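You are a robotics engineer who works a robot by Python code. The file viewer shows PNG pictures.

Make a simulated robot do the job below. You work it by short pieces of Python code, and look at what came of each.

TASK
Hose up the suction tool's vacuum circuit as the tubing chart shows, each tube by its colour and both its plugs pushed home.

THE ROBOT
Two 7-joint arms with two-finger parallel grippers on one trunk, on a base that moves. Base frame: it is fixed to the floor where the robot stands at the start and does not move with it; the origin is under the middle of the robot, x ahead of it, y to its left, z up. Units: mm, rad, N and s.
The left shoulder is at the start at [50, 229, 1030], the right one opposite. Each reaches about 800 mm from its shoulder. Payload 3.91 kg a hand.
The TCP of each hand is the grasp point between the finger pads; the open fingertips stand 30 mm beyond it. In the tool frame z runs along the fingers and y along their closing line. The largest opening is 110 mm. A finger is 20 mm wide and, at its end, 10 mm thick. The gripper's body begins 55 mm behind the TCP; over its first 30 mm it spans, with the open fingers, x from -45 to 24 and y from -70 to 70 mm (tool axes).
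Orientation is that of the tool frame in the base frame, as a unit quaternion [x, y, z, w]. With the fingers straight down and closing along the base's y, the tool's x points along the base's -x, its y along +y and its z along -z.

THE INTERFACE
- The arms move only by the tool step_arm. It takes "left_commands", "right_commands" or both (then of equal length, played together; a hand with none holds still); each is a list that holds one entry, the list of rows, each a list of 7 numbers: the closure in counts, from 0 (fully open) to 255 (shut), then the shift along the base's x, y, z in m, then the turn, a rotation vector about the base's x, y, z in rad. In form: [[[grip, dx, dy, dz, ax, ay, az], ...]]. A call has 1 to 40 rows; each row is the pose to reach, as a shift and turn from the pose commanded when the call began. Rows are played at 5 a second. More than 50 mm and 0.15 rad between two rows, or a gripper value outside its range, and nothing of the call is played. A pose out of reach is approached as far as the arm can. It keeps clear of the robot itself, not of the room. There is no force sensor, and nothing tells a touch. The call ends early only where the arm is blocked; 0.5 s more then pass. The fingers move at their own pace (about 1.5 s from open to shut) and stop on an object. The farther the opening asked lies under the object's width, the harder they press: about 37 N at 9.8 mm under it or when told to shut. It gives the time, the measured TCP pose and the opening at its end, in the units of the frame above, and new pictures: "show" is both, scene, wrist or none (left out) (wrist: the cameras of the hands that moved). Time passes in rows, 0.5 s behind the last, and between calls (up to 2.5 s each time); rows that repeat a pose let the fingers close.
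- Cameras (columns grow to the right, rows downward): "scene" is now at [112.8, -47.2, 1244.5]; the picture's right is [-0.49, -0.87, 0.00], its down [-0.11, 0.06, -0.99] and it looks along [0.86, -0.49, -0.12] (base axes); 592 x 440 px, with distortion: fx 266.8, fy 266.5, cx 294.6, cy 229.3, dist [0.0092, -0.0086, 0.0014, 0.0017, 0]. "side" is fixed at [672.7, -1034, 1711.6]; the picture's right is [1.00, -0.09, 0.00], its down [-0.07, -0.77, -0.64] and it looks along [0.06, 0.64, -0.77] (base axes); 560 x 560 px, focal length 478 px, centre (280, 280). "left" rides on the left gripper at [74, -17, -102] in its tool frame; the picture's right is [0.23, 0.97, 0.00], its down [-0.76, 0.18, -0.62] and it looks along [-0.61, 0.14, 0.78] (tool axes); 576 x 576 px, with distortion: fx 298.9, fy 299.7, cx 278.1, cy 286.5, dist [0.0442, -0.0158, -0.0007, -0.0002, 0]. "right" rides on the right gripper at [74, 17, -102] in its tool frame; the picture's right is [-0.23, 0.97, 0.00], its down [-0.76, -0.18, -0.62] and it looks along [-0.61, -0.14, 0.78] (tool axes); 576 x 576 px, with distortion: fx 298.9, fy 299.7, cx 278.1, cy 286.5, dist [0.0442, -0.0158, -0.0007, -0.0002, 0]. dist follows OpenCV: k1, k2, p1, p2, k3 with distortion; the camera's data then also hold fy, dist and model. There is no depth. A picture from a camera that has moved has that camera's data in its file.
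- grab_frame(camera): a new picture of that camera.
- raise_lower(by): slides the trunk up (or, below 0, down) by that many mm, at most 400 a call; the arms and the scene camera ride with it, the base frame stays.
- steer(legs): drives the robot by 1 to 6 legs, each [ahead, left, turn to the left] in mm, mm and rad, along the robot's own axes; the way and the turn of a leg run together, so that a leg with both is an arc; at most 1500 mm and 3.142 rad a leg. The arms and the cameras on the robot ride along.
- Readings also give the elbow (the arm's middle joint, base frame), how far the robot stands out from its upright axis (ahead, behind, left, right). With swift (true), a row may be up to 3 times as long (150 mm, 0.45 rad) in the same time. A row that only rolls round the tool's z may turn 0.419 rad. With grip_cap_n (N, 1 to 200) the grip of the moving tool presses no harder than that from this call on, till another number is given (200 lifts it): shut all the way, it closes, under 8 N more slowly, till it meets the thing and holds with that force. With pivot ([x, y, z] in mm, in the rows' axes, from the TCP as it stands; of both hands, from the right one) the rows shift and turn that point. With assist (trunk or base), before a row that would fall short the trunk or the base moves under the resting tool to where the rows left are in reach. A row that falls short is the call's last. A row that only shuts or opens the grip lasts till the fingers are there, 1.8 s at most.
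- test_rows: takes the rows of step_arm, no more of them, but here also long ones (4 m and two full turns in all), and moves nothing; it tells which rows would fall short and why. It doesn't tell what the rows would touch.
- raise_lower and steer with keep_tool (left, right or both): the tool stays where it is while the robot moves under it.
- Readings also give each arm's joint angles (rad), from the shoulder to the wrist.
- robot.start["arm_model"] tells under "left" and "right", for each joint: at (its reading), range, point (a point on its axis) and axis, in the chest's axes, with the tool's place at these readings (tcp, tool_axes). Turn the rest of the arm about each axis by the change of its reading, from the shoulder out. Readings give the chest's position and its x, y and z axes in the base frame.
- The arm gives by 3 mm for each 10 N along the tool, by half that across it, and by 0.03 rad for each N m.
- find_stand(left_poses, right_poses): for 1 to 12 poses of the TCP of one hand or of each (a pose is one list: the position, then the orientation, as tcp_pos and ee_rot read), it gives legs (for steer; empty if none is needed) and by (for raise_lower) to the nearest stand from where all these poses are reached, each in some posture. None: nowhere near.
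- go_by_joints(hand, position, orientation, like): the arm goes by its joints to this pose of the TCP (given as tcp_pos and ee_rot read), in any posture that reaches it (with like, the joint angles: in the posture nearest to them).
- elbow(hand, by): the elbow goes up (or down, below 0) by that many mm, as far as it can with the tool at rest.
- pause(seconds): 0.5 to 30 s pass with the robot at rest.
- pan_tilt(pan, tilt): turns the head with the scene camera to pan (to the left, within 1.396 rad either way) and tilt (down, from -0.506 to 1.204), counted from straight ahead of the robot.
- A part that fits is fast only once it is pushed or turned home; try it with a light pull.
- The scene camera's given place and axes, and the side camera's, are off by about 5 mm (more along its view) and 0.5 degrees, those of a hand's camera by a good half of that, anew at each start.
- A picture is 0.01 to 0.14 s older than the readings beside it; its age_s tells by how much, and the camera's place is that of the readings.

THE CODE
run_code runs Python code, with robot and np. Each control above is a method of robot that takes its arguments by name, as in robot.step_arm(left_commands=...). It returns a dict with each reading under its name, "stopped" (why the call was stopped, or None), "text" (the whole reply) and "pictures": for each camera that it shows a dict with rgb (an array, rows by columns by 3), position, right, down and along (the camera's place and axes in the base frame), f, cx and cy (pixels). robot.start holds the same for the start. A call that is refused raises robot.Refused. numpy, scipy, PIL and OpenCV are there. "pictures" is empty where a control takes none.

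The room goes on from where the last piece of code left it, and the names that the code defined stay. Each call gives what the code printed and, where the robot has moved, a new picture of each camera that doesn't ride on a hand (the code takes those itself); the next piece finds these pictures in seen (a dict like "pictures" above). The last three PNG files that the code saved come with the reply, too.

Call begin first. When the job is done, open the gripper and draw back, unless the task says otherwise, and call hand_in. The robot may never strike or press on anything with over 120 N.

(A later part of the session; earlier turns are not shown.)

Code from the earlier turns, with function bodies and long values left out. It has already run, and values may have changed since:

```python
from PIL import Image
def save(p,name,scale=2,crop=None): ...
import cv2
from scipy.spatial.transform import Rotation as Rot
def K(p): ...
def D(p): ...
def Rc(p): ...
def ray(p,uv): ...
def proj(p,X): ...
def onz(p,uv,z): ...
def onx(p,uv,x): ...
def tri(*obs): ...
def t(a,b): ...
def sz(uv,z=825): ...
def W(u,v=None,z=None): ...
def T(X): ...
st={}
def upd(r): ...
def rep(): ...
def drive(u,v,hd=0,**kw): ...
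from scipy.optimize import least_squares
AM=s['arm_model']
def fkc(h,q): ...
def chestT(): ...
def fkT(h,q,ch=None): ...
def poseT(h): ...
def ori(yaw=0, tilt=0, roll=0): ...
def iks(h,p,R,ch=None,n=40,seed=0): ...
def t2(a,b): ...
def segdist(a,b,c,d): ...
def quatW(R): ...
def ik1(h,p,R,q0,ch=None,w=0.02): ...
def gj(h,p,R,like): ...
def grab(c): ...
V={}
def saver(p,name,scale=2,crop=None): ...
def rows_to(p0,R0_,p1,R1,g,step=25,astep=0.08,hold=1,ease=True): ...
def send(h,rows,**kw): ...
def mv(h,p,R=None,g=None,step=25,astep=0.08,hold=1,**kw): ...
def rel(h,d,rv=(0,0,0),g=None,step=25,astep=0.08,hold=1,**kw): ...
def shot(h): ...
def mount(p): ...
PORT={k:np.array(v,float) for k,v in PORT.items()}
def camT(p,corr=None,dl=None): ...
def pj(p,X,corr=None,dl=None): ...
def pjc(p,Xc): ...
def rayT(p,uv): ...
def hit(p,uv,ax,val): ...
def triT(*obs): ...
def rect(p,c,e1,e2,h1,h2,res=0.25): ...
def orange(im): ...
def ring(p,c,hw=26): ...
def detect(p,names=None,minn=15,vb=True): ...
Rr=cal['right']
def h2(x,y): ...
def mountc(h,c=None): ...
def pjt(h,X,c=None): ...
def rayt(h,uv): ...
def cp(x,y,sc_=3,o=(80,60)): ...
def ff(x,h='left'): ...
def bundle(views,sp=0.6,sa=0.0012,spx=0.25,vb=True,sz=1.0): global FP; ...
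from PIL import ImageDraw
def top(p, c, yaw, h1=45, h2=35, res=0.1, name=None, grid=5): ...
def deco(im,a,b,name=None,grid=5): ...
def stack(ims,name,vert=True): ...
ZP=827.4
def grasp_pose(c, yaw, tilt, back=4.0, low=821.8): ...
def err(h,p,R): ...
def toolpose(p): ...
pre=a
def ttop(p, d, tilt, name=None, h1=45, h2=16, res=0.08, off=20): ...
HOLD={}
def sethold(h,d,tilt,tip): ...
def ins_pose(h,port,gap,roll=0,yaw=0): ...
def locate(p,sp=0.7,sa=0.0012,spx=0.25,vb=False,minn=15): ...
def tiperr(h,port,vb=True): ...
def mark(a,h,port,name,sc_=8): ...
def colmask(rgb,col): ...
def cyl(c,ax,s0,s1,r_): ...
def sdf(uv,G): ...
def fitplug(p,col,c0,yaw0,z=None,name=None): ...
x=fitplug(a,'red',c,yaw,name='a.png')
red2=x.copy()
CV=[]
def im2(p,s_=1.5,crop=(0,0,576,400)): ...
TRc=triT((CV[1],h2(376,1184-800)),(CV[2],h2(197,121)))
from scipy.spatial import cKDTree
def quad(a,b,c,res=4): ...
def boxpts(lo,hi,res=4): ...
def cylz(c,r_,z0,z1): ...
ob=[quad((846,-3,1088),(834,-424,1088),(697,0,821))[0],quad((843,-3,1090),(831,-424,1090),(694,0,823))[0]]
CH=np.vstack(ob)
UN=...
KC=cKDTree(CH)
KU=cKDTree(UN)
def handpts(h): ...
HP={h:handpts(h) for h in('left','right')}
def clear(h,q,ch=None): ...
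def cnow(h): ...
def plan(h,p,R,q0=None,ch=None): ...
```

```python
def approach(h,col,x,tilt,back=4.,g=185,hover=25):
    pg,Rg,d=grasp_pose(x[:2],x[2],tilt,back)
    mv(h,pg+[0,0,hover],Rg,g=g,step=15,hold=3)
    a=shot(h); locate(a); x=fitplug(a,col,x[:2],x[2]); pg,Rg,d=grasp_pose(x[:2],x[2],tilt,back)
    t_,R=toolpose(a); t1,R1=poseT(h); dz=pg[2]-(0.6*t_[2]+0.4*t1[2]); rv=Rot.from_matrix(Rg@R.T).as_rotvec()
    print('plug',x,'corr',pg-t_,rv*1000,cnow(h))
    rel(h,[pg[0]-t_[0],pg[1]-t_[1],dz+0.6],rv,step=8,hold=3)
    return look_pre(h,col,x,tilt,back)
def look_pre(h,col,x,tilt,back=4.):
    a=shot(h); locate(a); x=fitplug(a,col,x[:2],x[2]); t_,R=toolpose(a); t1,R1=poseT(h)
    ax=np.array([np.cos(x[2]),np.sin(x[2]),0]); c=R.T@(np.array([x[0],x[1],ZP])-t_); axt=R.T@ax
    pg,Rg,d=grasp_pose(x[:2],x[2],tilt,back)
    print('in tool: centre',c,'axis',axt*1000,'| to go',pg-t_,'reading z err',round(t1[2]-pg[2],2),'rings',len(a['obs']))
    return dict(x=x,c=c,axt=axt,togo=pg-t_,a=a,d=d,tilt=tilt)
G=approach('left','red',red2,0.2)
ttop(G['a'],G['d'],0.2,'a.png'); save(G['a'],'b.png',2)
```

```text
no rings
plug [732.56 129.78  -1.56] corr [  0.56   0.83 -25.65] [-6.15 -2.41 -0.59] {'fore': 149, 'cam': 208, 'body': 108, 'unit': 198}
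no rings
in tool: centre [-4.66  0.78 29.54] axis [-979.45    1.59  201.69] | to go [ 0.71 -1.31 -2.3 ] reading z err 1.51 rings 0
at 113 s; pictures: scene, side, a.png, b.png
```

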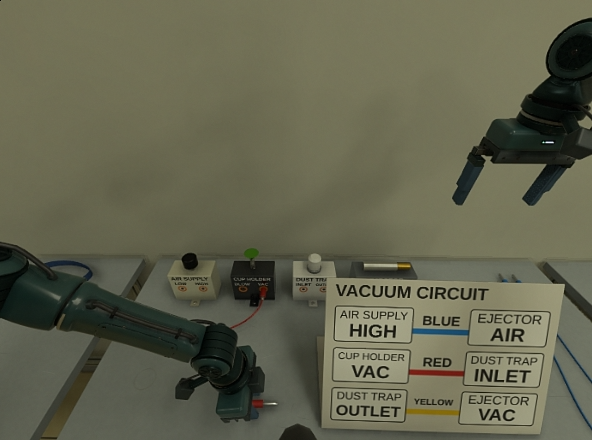

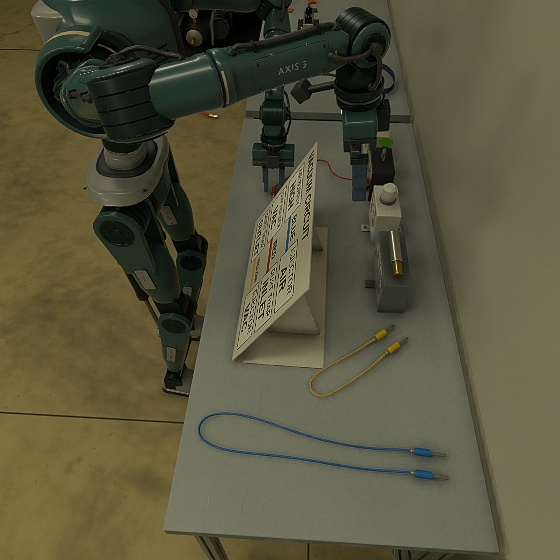

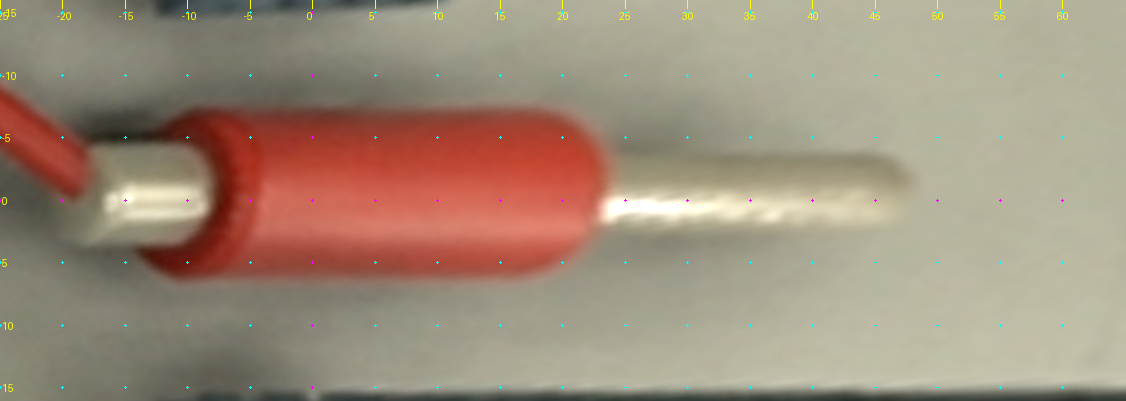

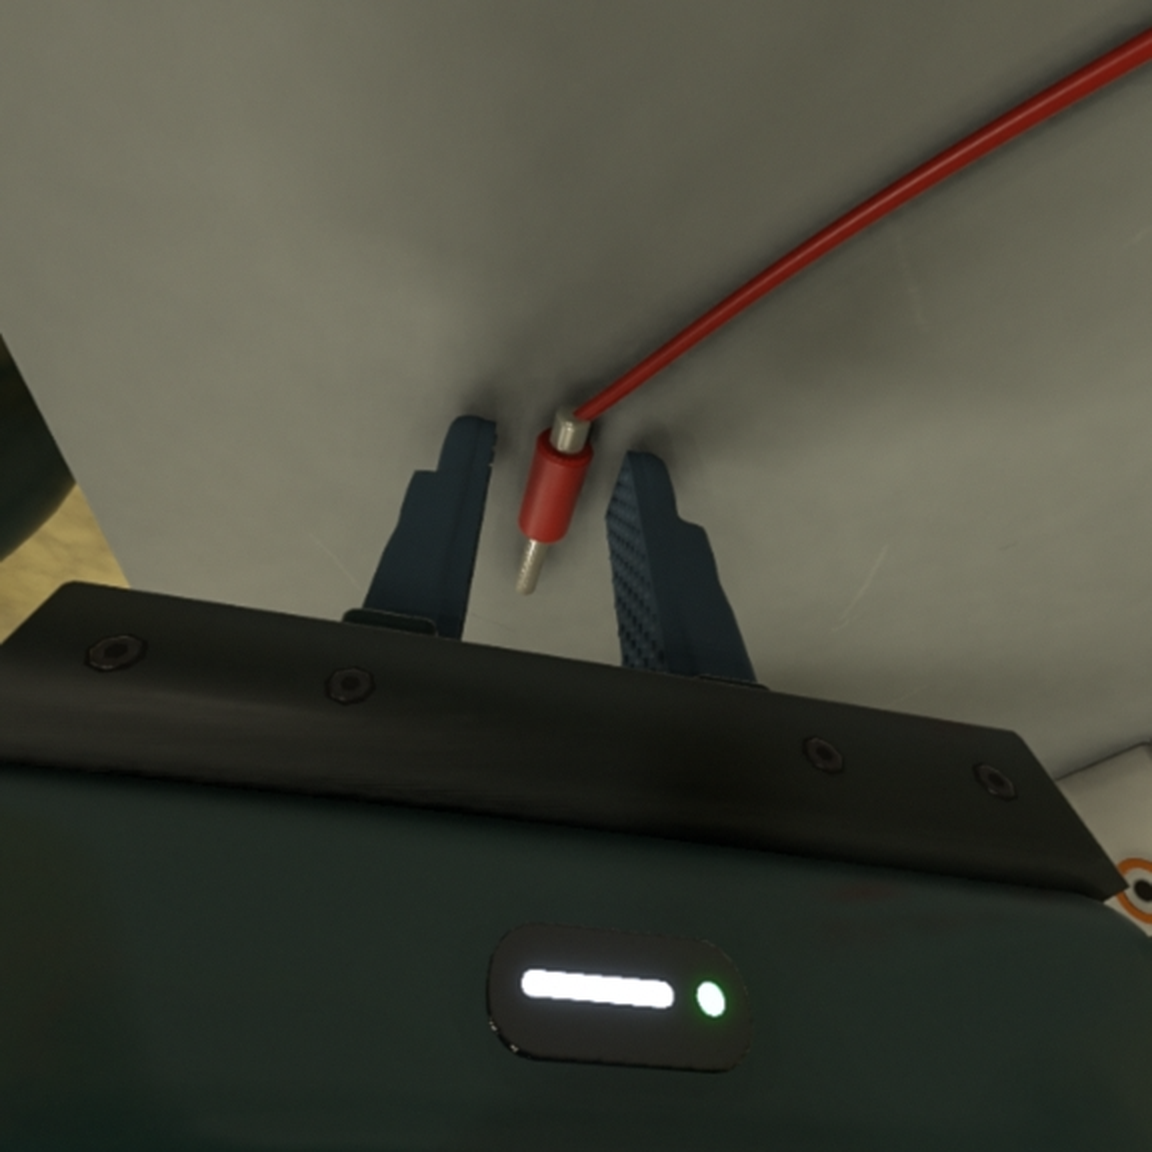

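```python
def fitz(p,col,x0,soft=0.6):
    M=colmask(p['rgb'],col); x=np.r_[x0,ZP]
    def geo(x): return np.array([x[0],x[1],x[3]]),np.array([np.cos(x[2]),np.sin(x[2]),0])
    c,ax=geo(x); uv=pj(p,cyl(c,ax,-14,14,6.9)); lo=np.maximum(uv.min(0).astype(int)-10,0); hi=np.minimum(uv.max(0).astype(int)+10,575)
    gx,gy=np.meshgrid(np.arange(lo[0],hi[0]+1),np.arange(lo[1],hi[1]+1)); G_=np.c_[gx.ravel(),gy.ravel()].astype(float); m=M[gy.ravel(),gx.ravel()]
    w=(sdf(uv,G_)<4)&(sdf(pj(p,cyl(c,ax,-40,-13,5.2)),G_)>0); G_=G_[w];m=m[w]
    def f(x):
        c,ax=geo(x); return 1/(1+np.exp(np.clip(sdf(pj(p,cyl(c,ax,-14,14,6.9)),G_)/soft*1.7,-30,30)))-m
    o=least_squares(f,x,x_scale=[1,1,.05,1],jac=lambda x:np.array([(f(x+d_)-f(x-d_))/(2*d_.sum()) for d_ in np.diag([.05,.05,.003,.05])]).T); return o.x
locate(pre,vb=True); xp=fitplug(pre,'red',[879,129.5],-1.58); print(xp,fitz(pre,'red',xp),toolpose(pre)[0])
print(fitz(G['a'],'red',G['x']))
rel('left',[0.6,-1.0,-1.8],hold=3)
G=look_pre('left','red',G['x'],0.2); print(fitz(G['a'],'red',G['x']))
```

```text
rings ['CVAC'] dl [ 0.09  0.27 -0.22] [0.11 0.07 0.13] res 0.017544657180167178
[877.94 130.17  -1.58] [878.15 128.52  -1.58 825.86] [877.11 140.35 853.17]
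[733.07 127.05  -1.56 826.12]
no rings
in tool: centre [-2.12 -0.56 25.71] axis [-979.28    3.39  202.5 ] | to go [-0.72  1.92  0.94] reading z err -0.69 rings 0
[732.64 127.57  -1.56 824.48]
at 114 s; pictures: scene, side
```

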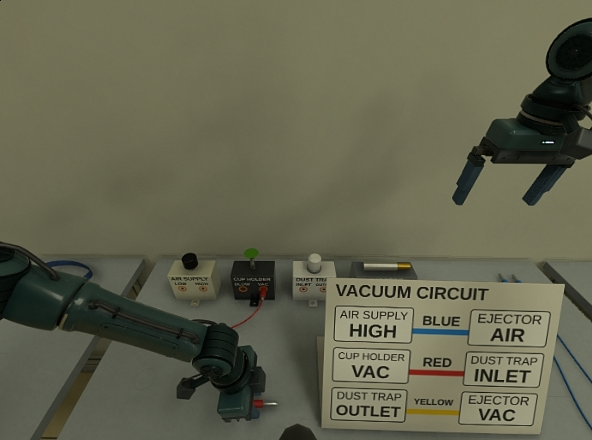

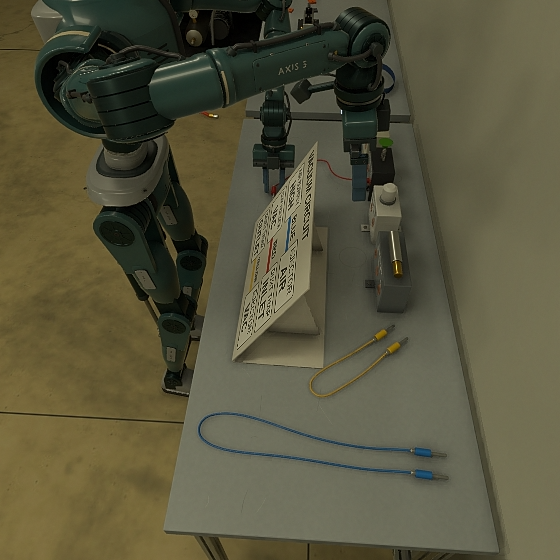

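```python
ZB={'red':1.54}
def inhand(G,col,zb=None):
    a=G['a']; z=fitz(a,col,G['x'])[3]+(ZB[col] if zb is None else zb); x=fitplug(a,col,G['x'][:2],G['x'][2],z=z); t_,R=toolpose(a)
    c=R.T@(np.array([x[0],x[1],z])-t_); axt=R.T@np.array([np.cos(x[2]),np.sin(x[2]),0]); return c,axt
def sethold2(h,c,axt):
    tilt=np.arctan2(axt[2],-axt[0]); ax=np.array([-np.cos(tilt),0,np.sin(tilt)]); s_=c[0]/ax[0]; d=c[2]-s_*ax[2]
    sethold(h,d,tilt,s_+43.1); print('hold d',round(d,2),'tilt',round(tilt,4),'tip',round(s_+43.1,2),'y',round(c[1],2))
sethold2('left',*inhand(dict(a=pre,x=xp),'red'))
sethold2('left',*inhand(G,'red'))
rel('left',[0,0,0],g=255,hold=3); print(st['left_finger_gap'])
a=shot('left'); H=HOLD['left']; i1=ttop(a,H['d'],H['tilt'])
rel('left',[0,0,50],step=10,hold=2); print(st['left_finger_gap'])
b=shot('left'); i2=ttop(b,H['d'],H['tilt']); stack([ttop(G['a'],H['d'],H['tilt']),i1,i2],'a.png')
```

```text
hold d 26.59 tilt 0.2484 tip 46.74 y 0.99
hold d 26.68 tilt 0.2039 tip 46.37 y -0.37
12.1
12.1
at 118 s; pictures: scene, side, a.png
```

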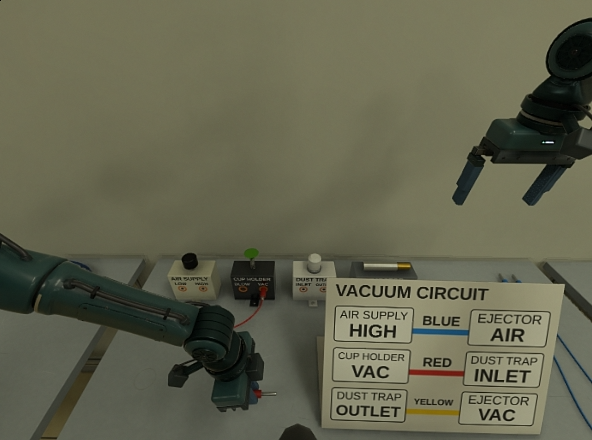

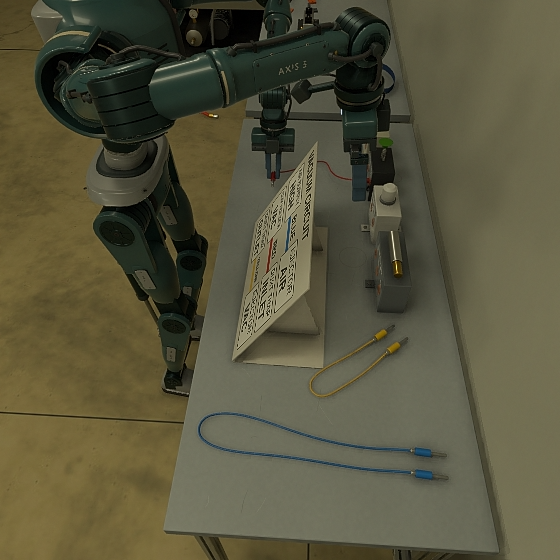

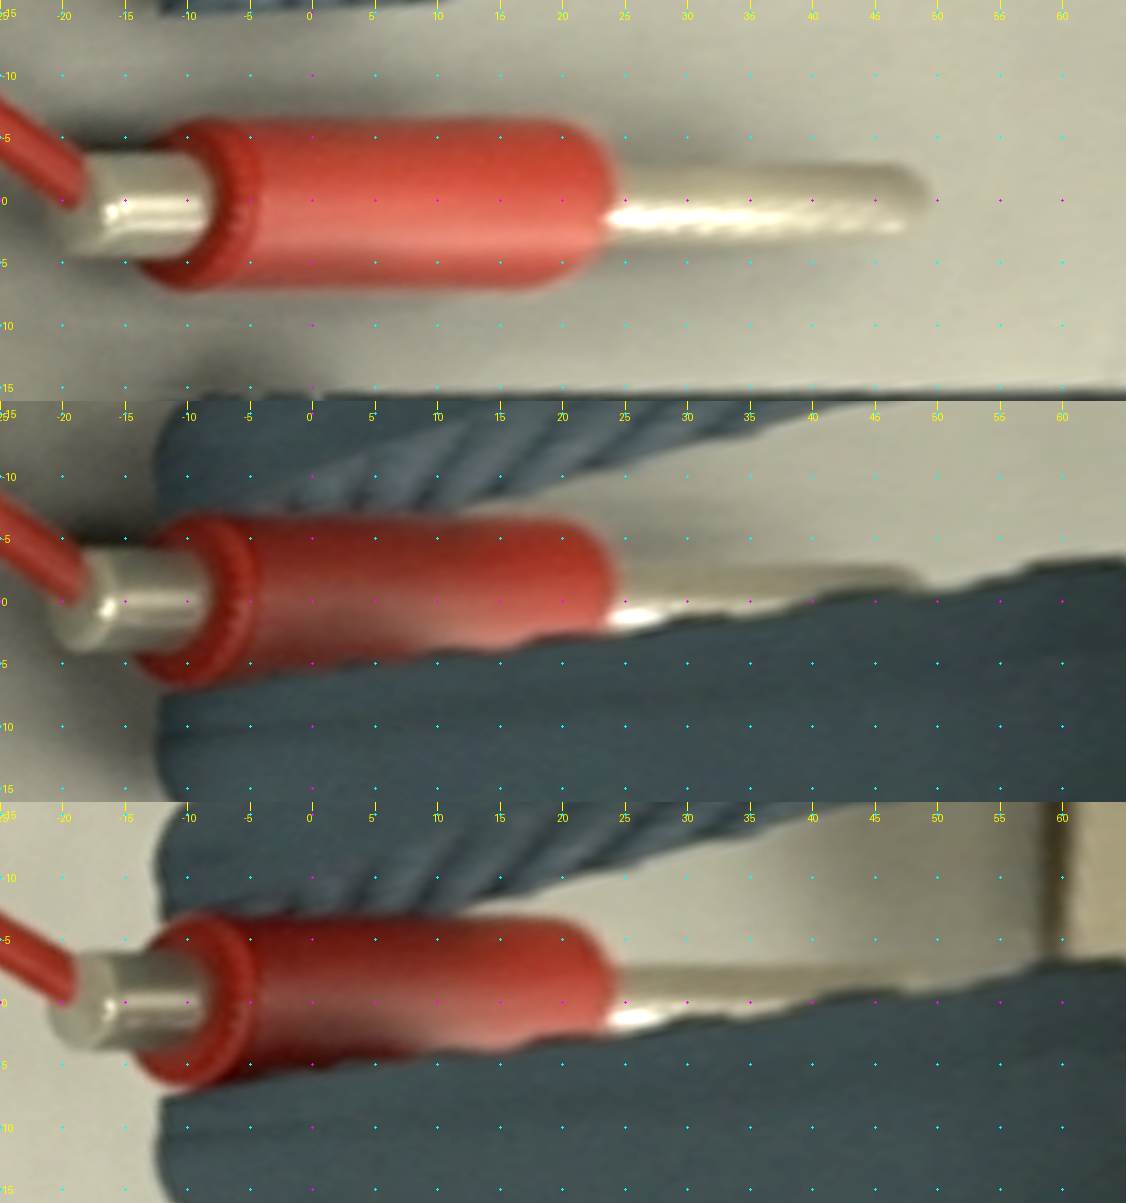

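```python
def check(h,wps,ch=None,q=None,start=None,vb=True):
    p0,R0_=start if start is not None else poseT(h); q=np.array(st[h+'_joint angles'] if q is None else q); worst={}; emax=0
    for p1,R1 in wps:
        p1=np.array(p1,float); rv=Rot.from_matrix(R1@R0_.T).as_rotvec(); n=int(max(np.linalg.norm(p1-p0)/20,np.linalg.norm(rv)/.12))+1; w={}
        for i in range(1,n+1):
            q,e,c=plan(h,p0+(p1-p0)*i/n,Rot.from_rotvec(rv*i/n).as_matrix()@R0_,q,ch); emax=max(emax,e)
            for k in c: w[k]=min(w.get(k,999),c[k]); worst[k]=min(worst.get(k,999),c[k])
        if vb: print(' to',p1,w,'q',q,'e',e)
        p0,R0_=p1,R1
    return worst,emax
def go(h,wps,lim=12,step=12,hold=2,**kw):
    worst,e=check(h,wps,vb=False); print('path',worst,e)
    if min(worst['fore'],worst['cam'],worst['body'])<lim or worst['unit']<5 or e>0.005: print('NOT MOVED'); check(h,wps); return False
    for i,(p,R) in enumerate(wps):
        r=mv(h,p,R,step=step,hold=hold if i==len(wps)-1 else 0,**kw)
        if r.get('stopped'): return False
    print('now',cnow(h),st[h+'_joint angles']); return True
p,R=ins_pose('left','INLET',9,-0.25)
go('left',[([830,130,910],ori(-0.9,.2)),([900,90,905],ori(-0.3,.2,-.15)),(p+[-3,15,3],R),(p,R)])
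e,ax,a=tiperr('left','INLET'); mark(a,'left','INLET','a.png'); save(a,'b.png',2)
```

```text
path {'fore': 48, 'cam': 28, 'body': 62, 'unit': 46} 0
now {'fore': 49, 'cam': 28, 'body': 62, 'unit': 46} [1.281, 0.141, -1.831, 1.129, 1.349, -0.867, 1.119]
rings ['OUTLET'] dl [ 0.05  0.86 -0.4 ] [0.33 0.16 0.34] res 0.06376865441512791
tip-port [-10.43   0.84  -0.11] axis mrad [0.15 1.03] by reading [-10.89   1.27  -0.71]
at 124 s; pictures: scene, side, a.png, b.png
```

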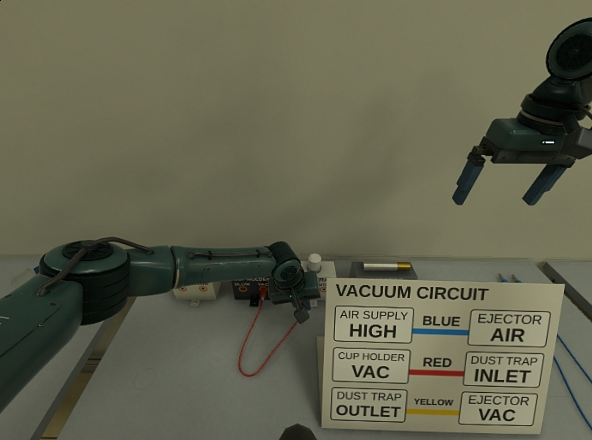

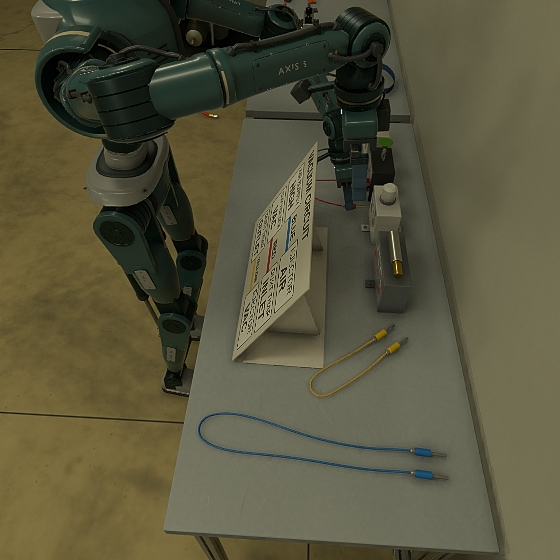

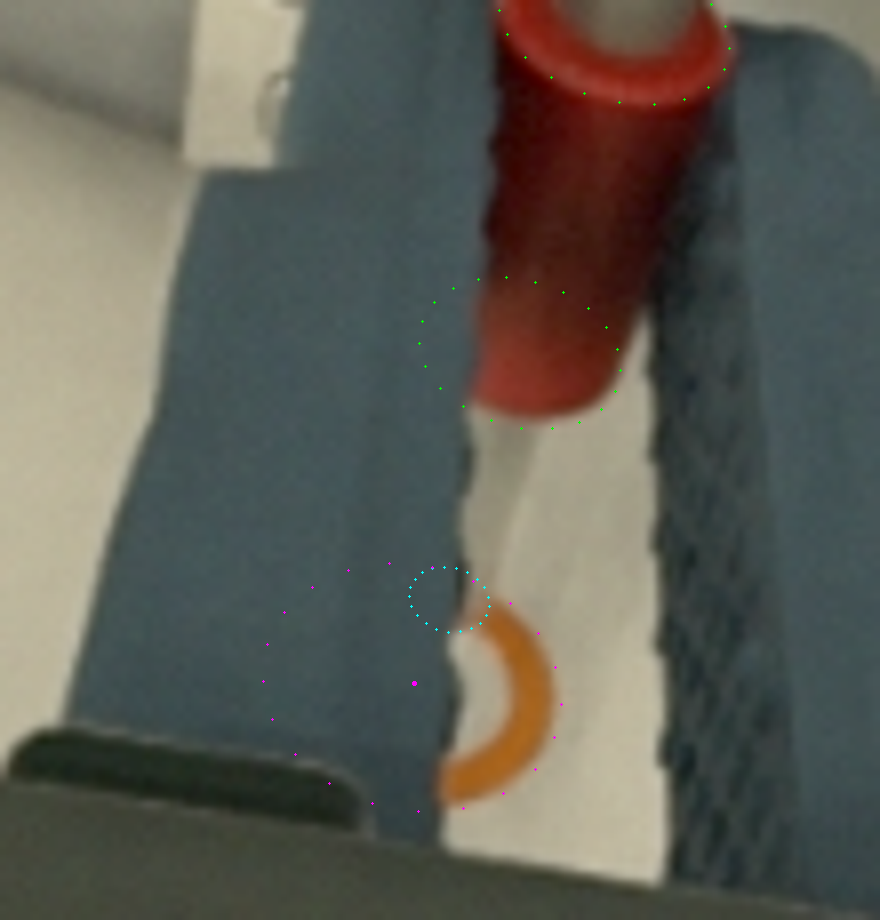

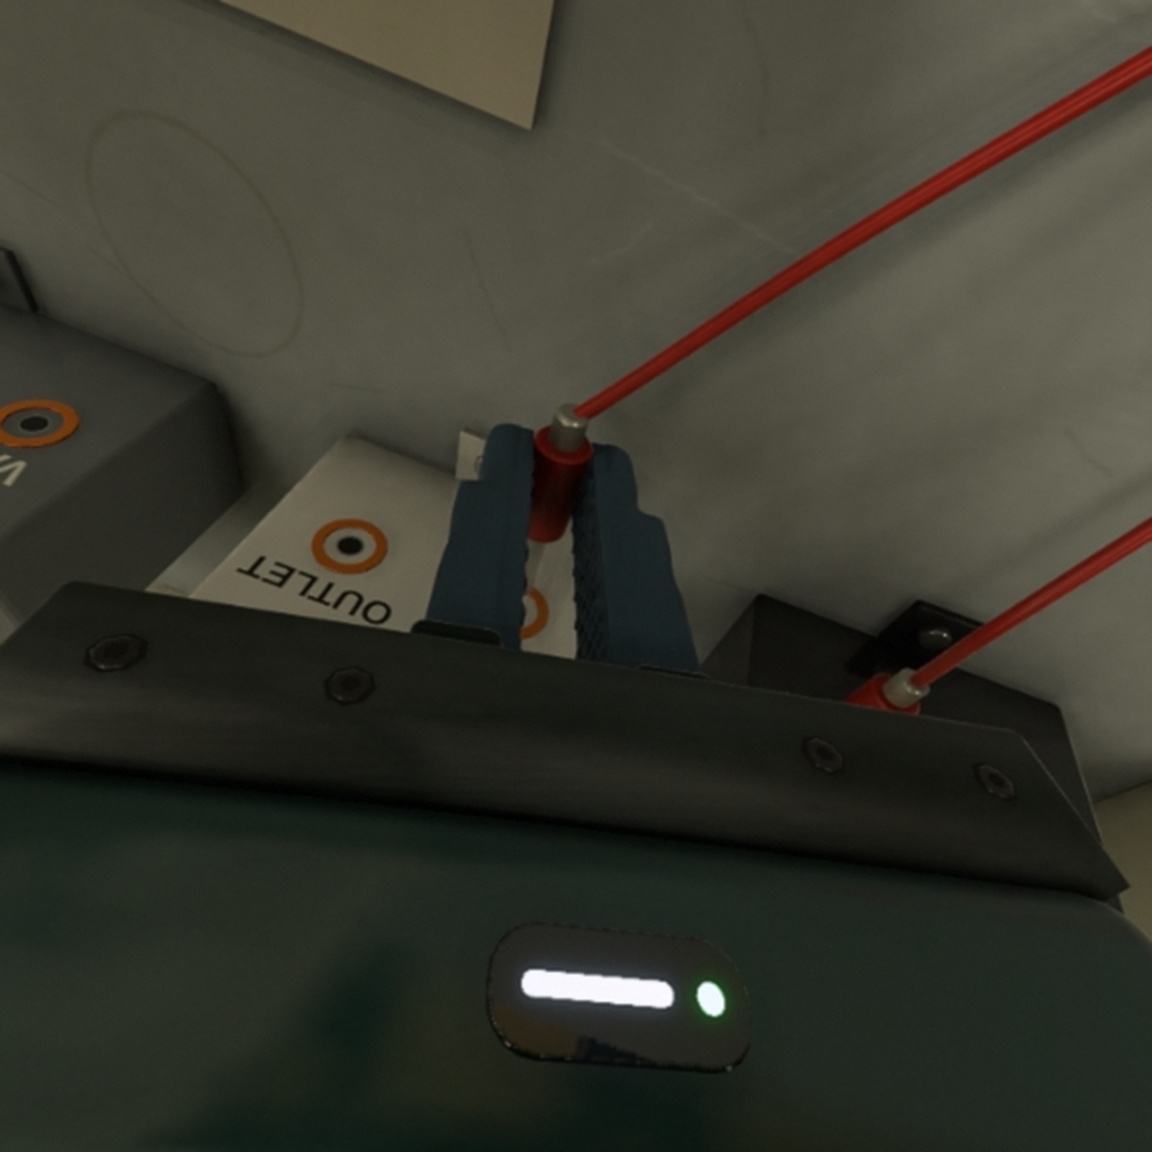

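```python
def detect(p,names=None,minn=15,vb=True):
    p['obs']={}
    for k in (names or PORT):
        if k in p.get('skip',USED): continue
        d=ring(p,PORT[k])
        if d and (d['n']>=minn or (d['n']>=12 and d['res']<0.12 and abs(d['rad']-9.65)<0.2)) and 8.8<d['rad']<10.5 and d['res']<0.45: 
            p['obs'][k]=d['uv']
            if vb: print('  ',k,d['X'],d['n'],round(d['rad'],2),round(d['res'],2))
USED={'CVAC'}
def slip(h,a,ref):
    H=HOLD[h]; uv=pjt(h,H['tip']-54*H['ax'])[0]; x0,y0=int(uv[0])-10,int(uv[1])-8
    f=lambda p:(np.asarray(p['rgb']).astype(np.float32).max(2)-np.asarray(p['rgb']).astype(np.float32).min(2))/(np.asarray(p['rgb']).astype(np.float32).max(2)+5)
    A_=cv2.resize(f(ref)[y0:y0+22,x0:x0+20],None,fx=5,fy=5,interpolation=cv2.INTER_CUBIC); B_=cv2.resize(f(a)[y0-10:y0+32,x0-6:x0+26],None,fx=5,fy=5,interpolation=cv2.INTER_CUBIC)
    m=cv2.matchTemplate(B_,A_,cv2.TM_CCOEFF_NORMED); i,j=np.unravel_index(m.argmax(),m.shape); return np.array([j/5-6,i/5-10])
def align(h,port,gap=3.5):
    for k in range(5):
        e,ax,a=tiperr(h,port,vb=False); print('align',e,list(a['obs']))
        if np.hypot(e[1],e[2])<0.45 and abs(e[0]+gap)<1.3: break
        g_=0.65
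        rel(h,[(-gap-e[0])*(0.85 if k else 0.75),-g_*e[1],-g_*e[2]],step=3,hold=3)
    return e,a
def feed(h,port,e,ref,steps,stop=True):
    ims=[]
    for s_ in steps:
        e0=e.copy(); k=0.5 if e[0]<10 else 0
        r=rel(h,[s_,-k*e[1],-k*e[2]],step=max(1,s_/4),hold=2)
        e,ax,a=tiperr(h,port,vb=False); sl=slip(h,a,ref); ims.append(mark(a,h,port,None,4))
        print('cmd',s_,'tip',e,'moved',round(e[0]-e0[0],2),'axis',ax[1:]*1000,'slip px',sl,list(a['obs']),cnow(h))
        if r.get('stopped') or np.abs(sl).max()>1.5 or (stop and e[0]-e0[0]<0.25*s_): break
    stack(ims[-4:],'a.png',False); return e,a
e,ref=align('left','INLET')
e,a=feed('left','INLET',e,ref,[7])
```

```text
align [-10.43   0.85  -0.11] ['OUTLET']
align [-4.44  0.57 -0.12] ['OUTLET', 'EVAC']
align [-3.89 -0.54  0.  ] ['OUTLET', 'EVAC']
align [-2.47 -0.55  0.73] ['OUTLET', 'EVAC']
align [-3.13  0.12  0.48] ['OUTLET', 'EVAC']
cmd 7 tip [ 3.3   0.09 -0.54] moved 6.44 axis [ 1.31 -1.13] slip px [0. 0.] ['OUTLET'] {'fore': 55, 'cam': 36, 'body': 70, 'unit': 32}
at 131 s; pictures: scene, side, a.png
```

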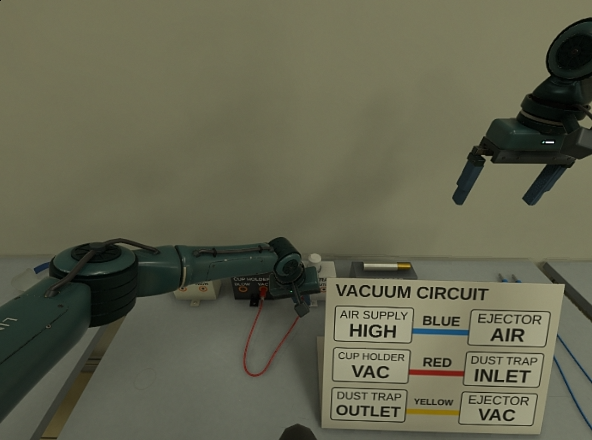

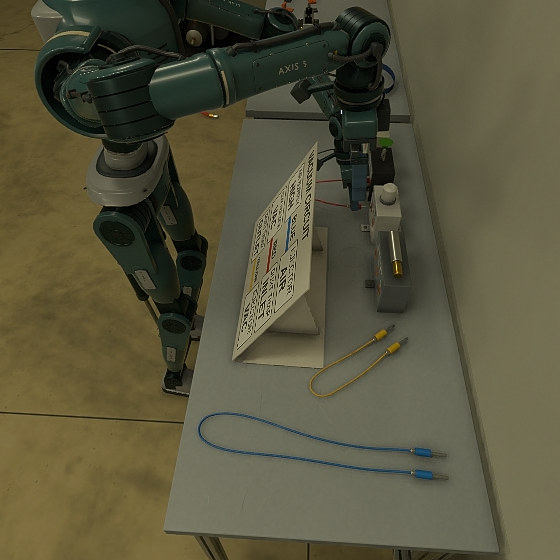

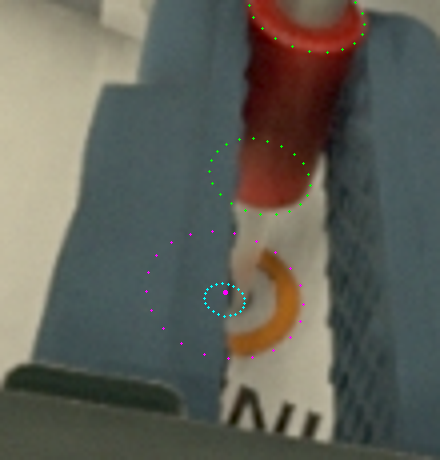

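```python
e,a=feed('left','INLET',e,ref,[5,7,7,6,4,2,2,2,2])
```

```text
cmd 5 tip [ 7.27 -0.16 -1.23] moved 3.97 axis [ 5.57 -1.04] slip px [0. 0.] ['OUTLET'] {'fore': 56, 'cam': 37, 'body': 72, 'unit': 30}
cmd 7 tip [13.1  -0.2  -1.24] moved 5.83 axis [ 4.57 -6.04] slip px [0. 0.] ['BLOW', 'OUTLET'] {'fore': 62, 'cam': 42, 'body': 77, 'unit': 23}
cmd 7 tip [19.87 -0.23 -1.22] moved 6.78 axis [ 6.34 -4.63] slip px [0.  0.2] ['BLOW', 'OUTLET'] {'fore': 66, 'cam': 47, 'body': 81, 'unit': 16}
cmd 6 tip [25.26 -0.1  -1.17] moved 5.39 axis [ 5.67 -7.65] slip px [-0.2  0. ] ['BLOW', 'OUTLET'] {'fore': 69, 'cam': 51, 'body': 85, 'unit': 11}
cmd 4 tip [28.68  0.2  -0.67] moved 3.42 axis [ 3.   -6.93] slip px [-0.2  0. ] ['OUTLET'] {'fore': 73, 'cam': 54, 'body': 88, 'unit': 8}
cmd 2 tip [30.33 -0.05 -1.1 ] moved 1.65 axis [ 2.74 -9.56] slip px [-0.2  0. ] ['OUTLET'] {'fore': 74, 'cam': 55, 'body': 90, 'unit': 6}
cmd 2 tip [30.07  0.4  -0.45] moved -0.26 axis [  2.85 -12.1 ] slip px [-0.2  0. ] ['OUTLET'] {'fore': 75, 'cam': 56, 'body': 90, 'unit': 5}
at 140 s; pictures: scene, side, a.png
```

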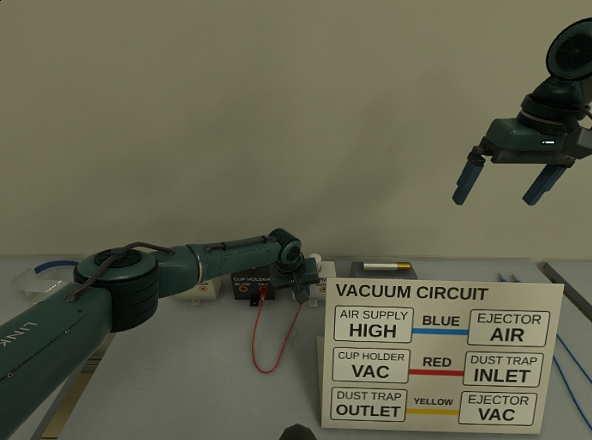

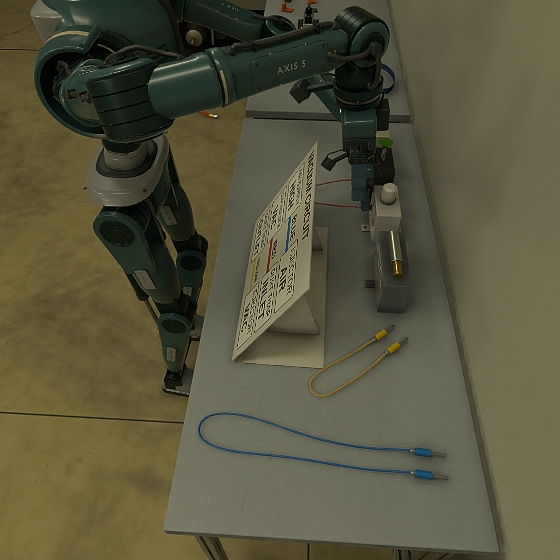

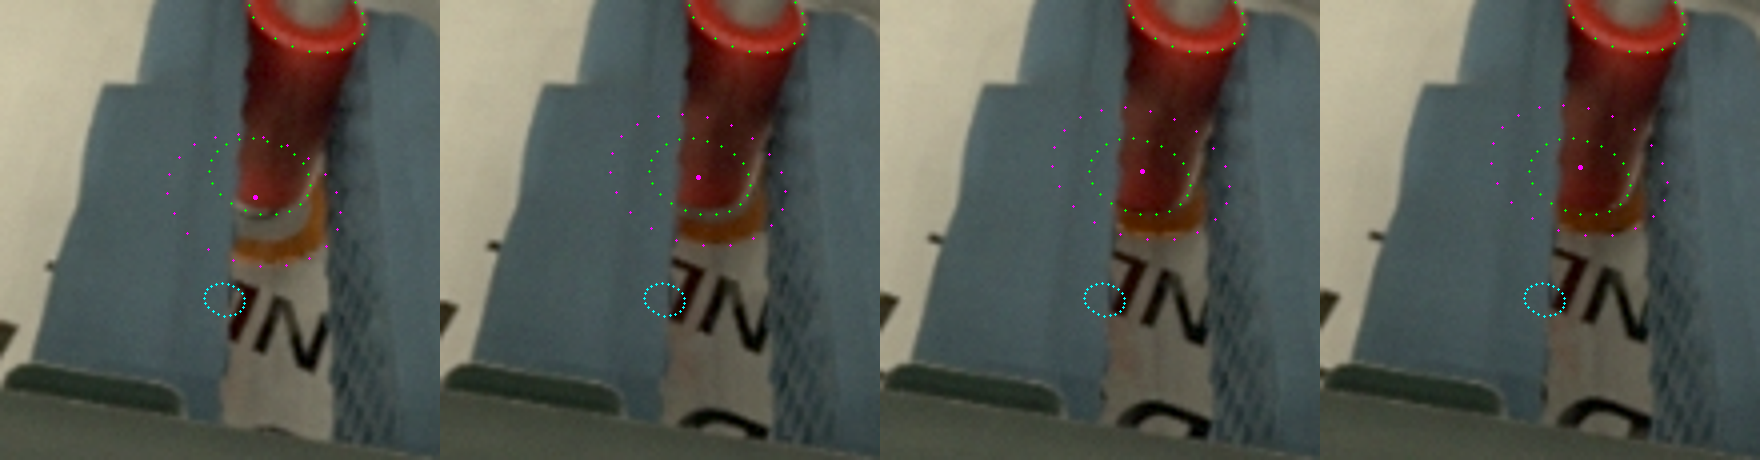

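```python
def finish(h,port,lag,g=190):
    rel(h,[1.5,0,0],step=1,hold=1); print('push',tiperr(h,port,False)[0])
    rel(h,[-(lag+1.5)-2.0,0,0],step=2.5,hold=2); print('pull',tiperr(h,port,False)[0])
    rel(h,[1.5,0,0],step=2,hold=1)
    rel(h,[0,0,0],g=g,hold=3); USED.add(port); e,ax,a=tiperr(h,port,False); print('open',e,st[h+'_finger_gap'])
    mark(a,h,port,'a.png'); return a
a=finish('left','INLET',6.7)
t_,R=poseT('left')
go('left',[(t_-45*R[:,2]+[-3,0,0],R),([930,150,990],ori(0,.2)),([880,260,1130],ori(0,.25))],step=15)
a=shot('left'); save(a,'b.png',2)
```

```text
push [30.06  0.4  -0.45]
pull [30.41  0.3  -0.17]
open [29.18  1.35  1.62] 28.5
path {'fore': 73, 'cam': 40, 'body': 74, 'unit': 11} 0
now {'fore': 299, 'cam': 264, 'body': 216, 'unit': 181} [1.834, 0.84, -1.794, 1.883, 1.513, -1.367, 1.042]
at 151 s; pictures: scene, side, a.png, b.png
```

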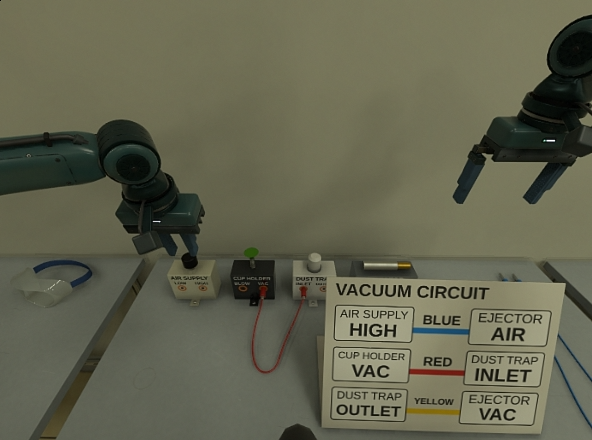

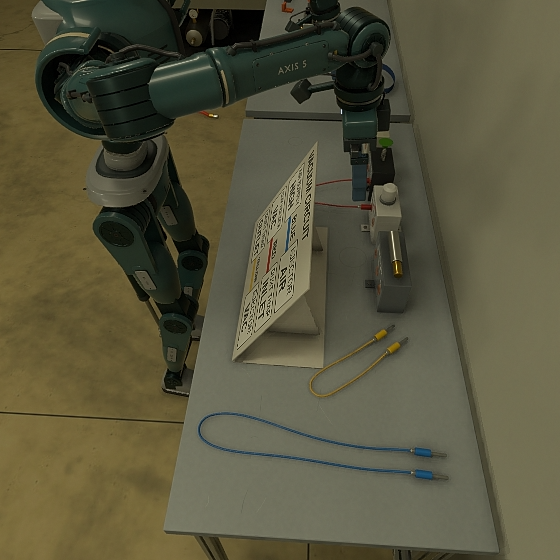

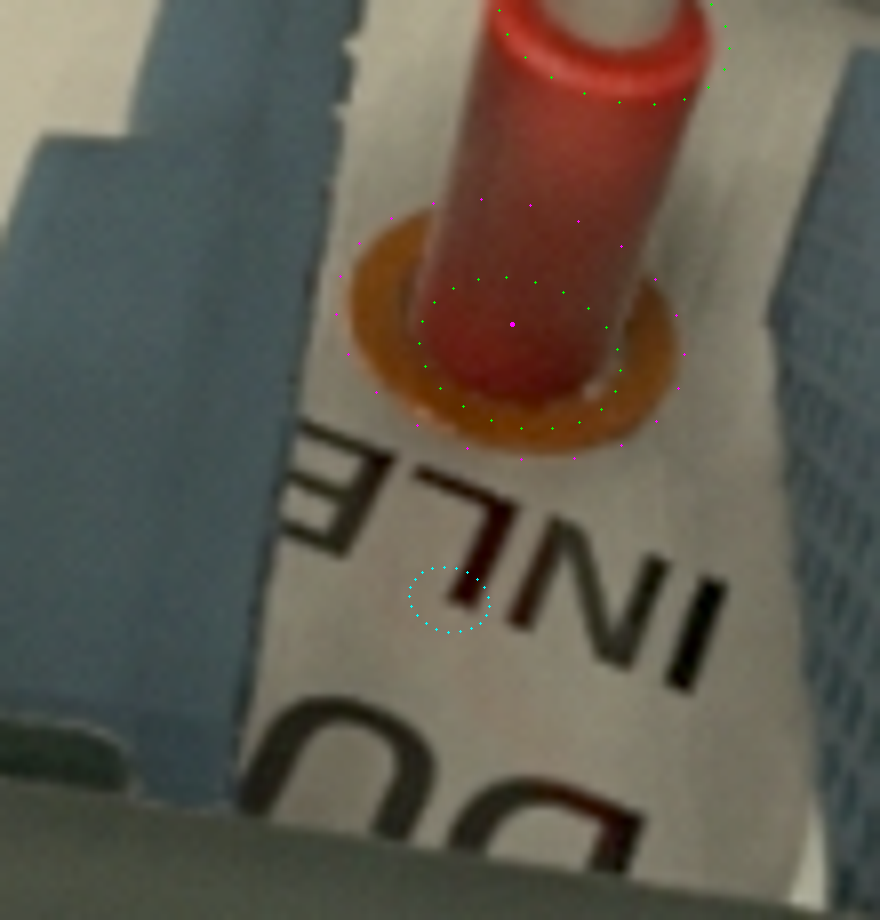

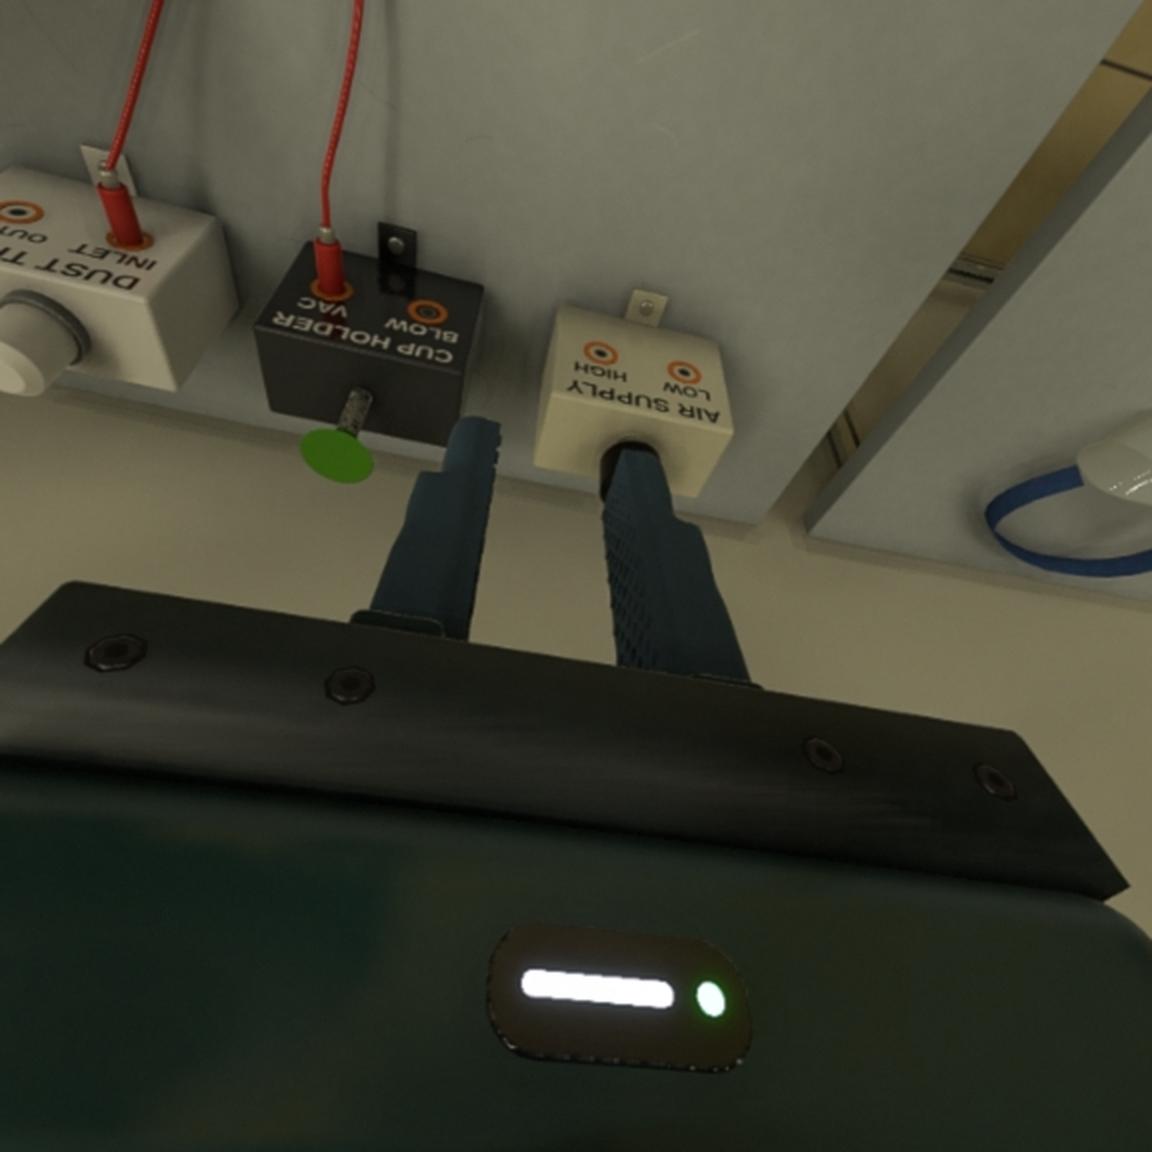

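```python
def ikq3(h,p,R,q3,ch,q0=(1.5,.3,-2.2,1.0,1.7,-.9,.7)):
    rg=np.array(AM[h]['range'])
    def f(q):
        a,b,_=fkT(h,q,ch); return np.r_[(a-p)/100,Rot.from_matrix(b@R.T).as_rotvec(),0.1*(q[2]-q3)]
    o=least_squares(f,np.array(q0),bounds=(rg[:,0],rg[:,1])); return o.x,round(np.abs(o.fun[:6]).max(),3)
tilt=0.0
sethold('right',24.4,tilt,47)
poses={'Y1':grasp_pose([994.8,-341],.72,tilt)[:2],'Y2':grasp_pose([1020.5,-372],.70,tilt)[:2],'AIRpre':ins_pose('right','AIR',7),'EVACpre':ins_pose('right','EVAC',7),'EVACin':ins_pose('right','EVAC',-30),'OUTpre':ins_pose('right','OUTLET',7),'OUTin':ins_pose('right','OUTLET',-30)}
for ub,vb in((420,0),(455,0),(455,-100),(455,100)):
    ch=(np.array([ub,vb,1280.]),np.eye(3)); print('base',ub,vb)
    for n,(p,R) in poses.items():
        out=[]
        for q3 in(-1.8,-2.1,-2.4):
            q,e=ikq3('right',p,R,q3,ch); c=clear('right',q,ch); out.append(c['fore'])
        print('  ',n,'fore',out,c,'q4',round(q[3],2),e)
```

```text
base 420 0
   Y1 fore [-14, -2, 9] {'fore': 9, 'cam': 82, 'body': 95, 'unit': 18} q4 0.72 0.0
   Y2 fore [-18, -18, -18] {'fore': -18, 'cam': 116, 'body': 113, 'unit': 35} q4 0.13 0.013
   AIRpre fore [3, 17, 28] {'fore': 28, 'cam': 37, 'body': 68, 'unit': 31} q4 1.31 0.0
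   EVACpre fore [5, 21, 31] {'fore': 31, 'cam': 34, 'body': 66, 'unit': 31} q4 1.26 0.0
   EVACin fore [16, 33, 45] {'fore': 45, 'cam': 67, 'body': 99, 'unit': 8} q4 1.03 0.0
   OUTpre fore [4, 19, 27] {'fore': 27, 'cam': 32, 'body': 63, 'unit': 18} q4 1.06 0.0
   OUTin fore [12, 27, 36] {'fore': 36, 'cam': 64, 'body': 97, 'unit': 3} q4 0.79 0.0
base 455 0
   Y1 fore [-6, 10, 25] {'fore': 25, 'cam': 82, 'body': 95, 'unit': 18} q4 1.01 0.0
   Y2 fore [-2, 12, 25] {'fore': 25, 'cam': 118, 'body': 114, 'unit': 36} q4 0.74 0.0
   AIRpre fore [7, 22, 34] {'fore': 34, 'cam': 37, 'body': 68, 'unit': 31} q4 1.48 0.0
   EVACpre fore [11, 28, 38] {'fore': 38, 'cam': 34, 'body': 66, 'unit': 31} q4 1.44 0.0
   EVACin fore [23, 44, 58] {'fore': 58, 'cam': 67, 'body': 99, 'unit': 8} q4 1.24 0.0
   OUTpre fore [12, 29, 37] {'fore': 37, 'cam': 32, 'body': 63, 'unit': 18} q4 1.26 0.0
   OUTin fore [22, 43, 54] {'fore': 54, 'cam': 64, 'body': 97, 'unit': 3} q4 1.05 0.0
base 455 -100
   Y1 fore [-3, 18, 35] {'fore': 35, 'cam': 82, 'body': 95, 'unit': 18} q4 1.09 0.0
   Y2 fore [3, 21, 37] {'fore': 37, 'cam': 118, 'body': 114, 'unit': 36} q4 0.9 0.0
   AIRpre fore [12, 29, 40] {'fore': 40, 'cam': 37, 'body': 68, 'unit': 31} q4 1.45 0.0
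   EVACpre fore [14, 31, 39] {'fore': 39, 'cam': 34, 'body': 66, 'unit': 31} q4 1.27 0.0
   EVACin fore [23, 45, 56] {'fore': 56, 'cam': 67, 'body': 99, 'unit': 8} q4 1.07 0.0
   OUTpre fore [8, 23, 29] {'fore': 29, 'cam': 32, 'body': 63, 'unit': 18} q4 0.93 0.0
   OUTin fore [13, 26, 35] {'fore': 35, 'cam': 64, 'body': 97, 'unit': 3} q4 0.63 0.0
base 455 100
   Y1 fore [-10, 1, 12] {'fore': 12, 'cam': 82, 'body': 95, 'unit': 18} q4 0.75 0.0
   Y2 fore [-15, -15, -15] {'fore': -15, 'cam': 114, 'body': 112, 'unit': 35} q4 0.13 0.018
   AIRpre fore [3, 15, 25] {'fore': 25, 'cam': 37, 'body': 68, 'unit': 31} q4 1.41 0.0
   EVACpre fore [6, 21, 32] {'fore': 32, 'cam': 34, 'body': 66, 'unit': 31} q4 1.48 0.0
   EVACin fore [19, 38, 52] {'fore': 52, 'cam': 67, 'body': 99, 'unit': 8} q4 1.3 0.0
   OUTpre fore [9, 26, 36] {'fore': 36, 'cam': 32, 'body': 63, 'unit': 18} q4 1.43 0.0
   OUTin fore [22, 42, 56] {'fore': 56, 'cam': 64, 'body': 97, 'unit': 3} q4 1.24 0.0
at 151 s; pictures: none, as the robot has not moved
```

```python
mv('left',[830,380,1230],ori(0,.25))
mv('right',[880,-240,1240],ori(0,0.1))
r=drive(430,-100); rep()
p=grab('side'); I=Image.fromarray(np.asarray(p['rgb']).astype(np.uint8)).crop((60,120,300,440)).resize((960,1280),Image.LANCZOS); d_=ImageDraw.Draw(I)
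vb=T([*st['robot x, y, heading'][:2],0])[1]
for u in(612,590,570,550):
    for z in(820,790,750):
        q=proj(p,W(u,vb-100,z))[0]; x,y=(q[0]-60+.5)*4,(q[1]-120+.5)*4; d_.ellipse([x-2,y-2,x+2,y+2],fill=(255,0,255)); 
    d_.text((x-10,y+5),str(u),fill=(255,255,0))
I.save('a.png')
r=upd(robot.pan_tilt(pan=0,tilt=1.2)); save(r['pictures']['scene'],'b.png',2)
```

```text
left T [ 870.77  227.49 1226.8 ] gap 28.5 q [2.039, 1.203, -1.696, 1.948, 1.674, -1.616, 0.738] elb [ 601.08  414.97 1340.7 ]
right T [ 917.6 -393.8 1239.8] gap 110.1 q [2.283, 0.887, -2.098, 1.628, 1.939, -1.531, 0.634] elb [ 646.86 -553.97 1412.6 ]
base [431.27 -92.62] 0.001 chest [ 432.75  -93.71 1281.8 ] out [525.0, 295.0, 575.0, 530.0] trunk [-502.0, 1.0] t 156.4
at 158 s; pictures: scene, side, a.png, b.png
```

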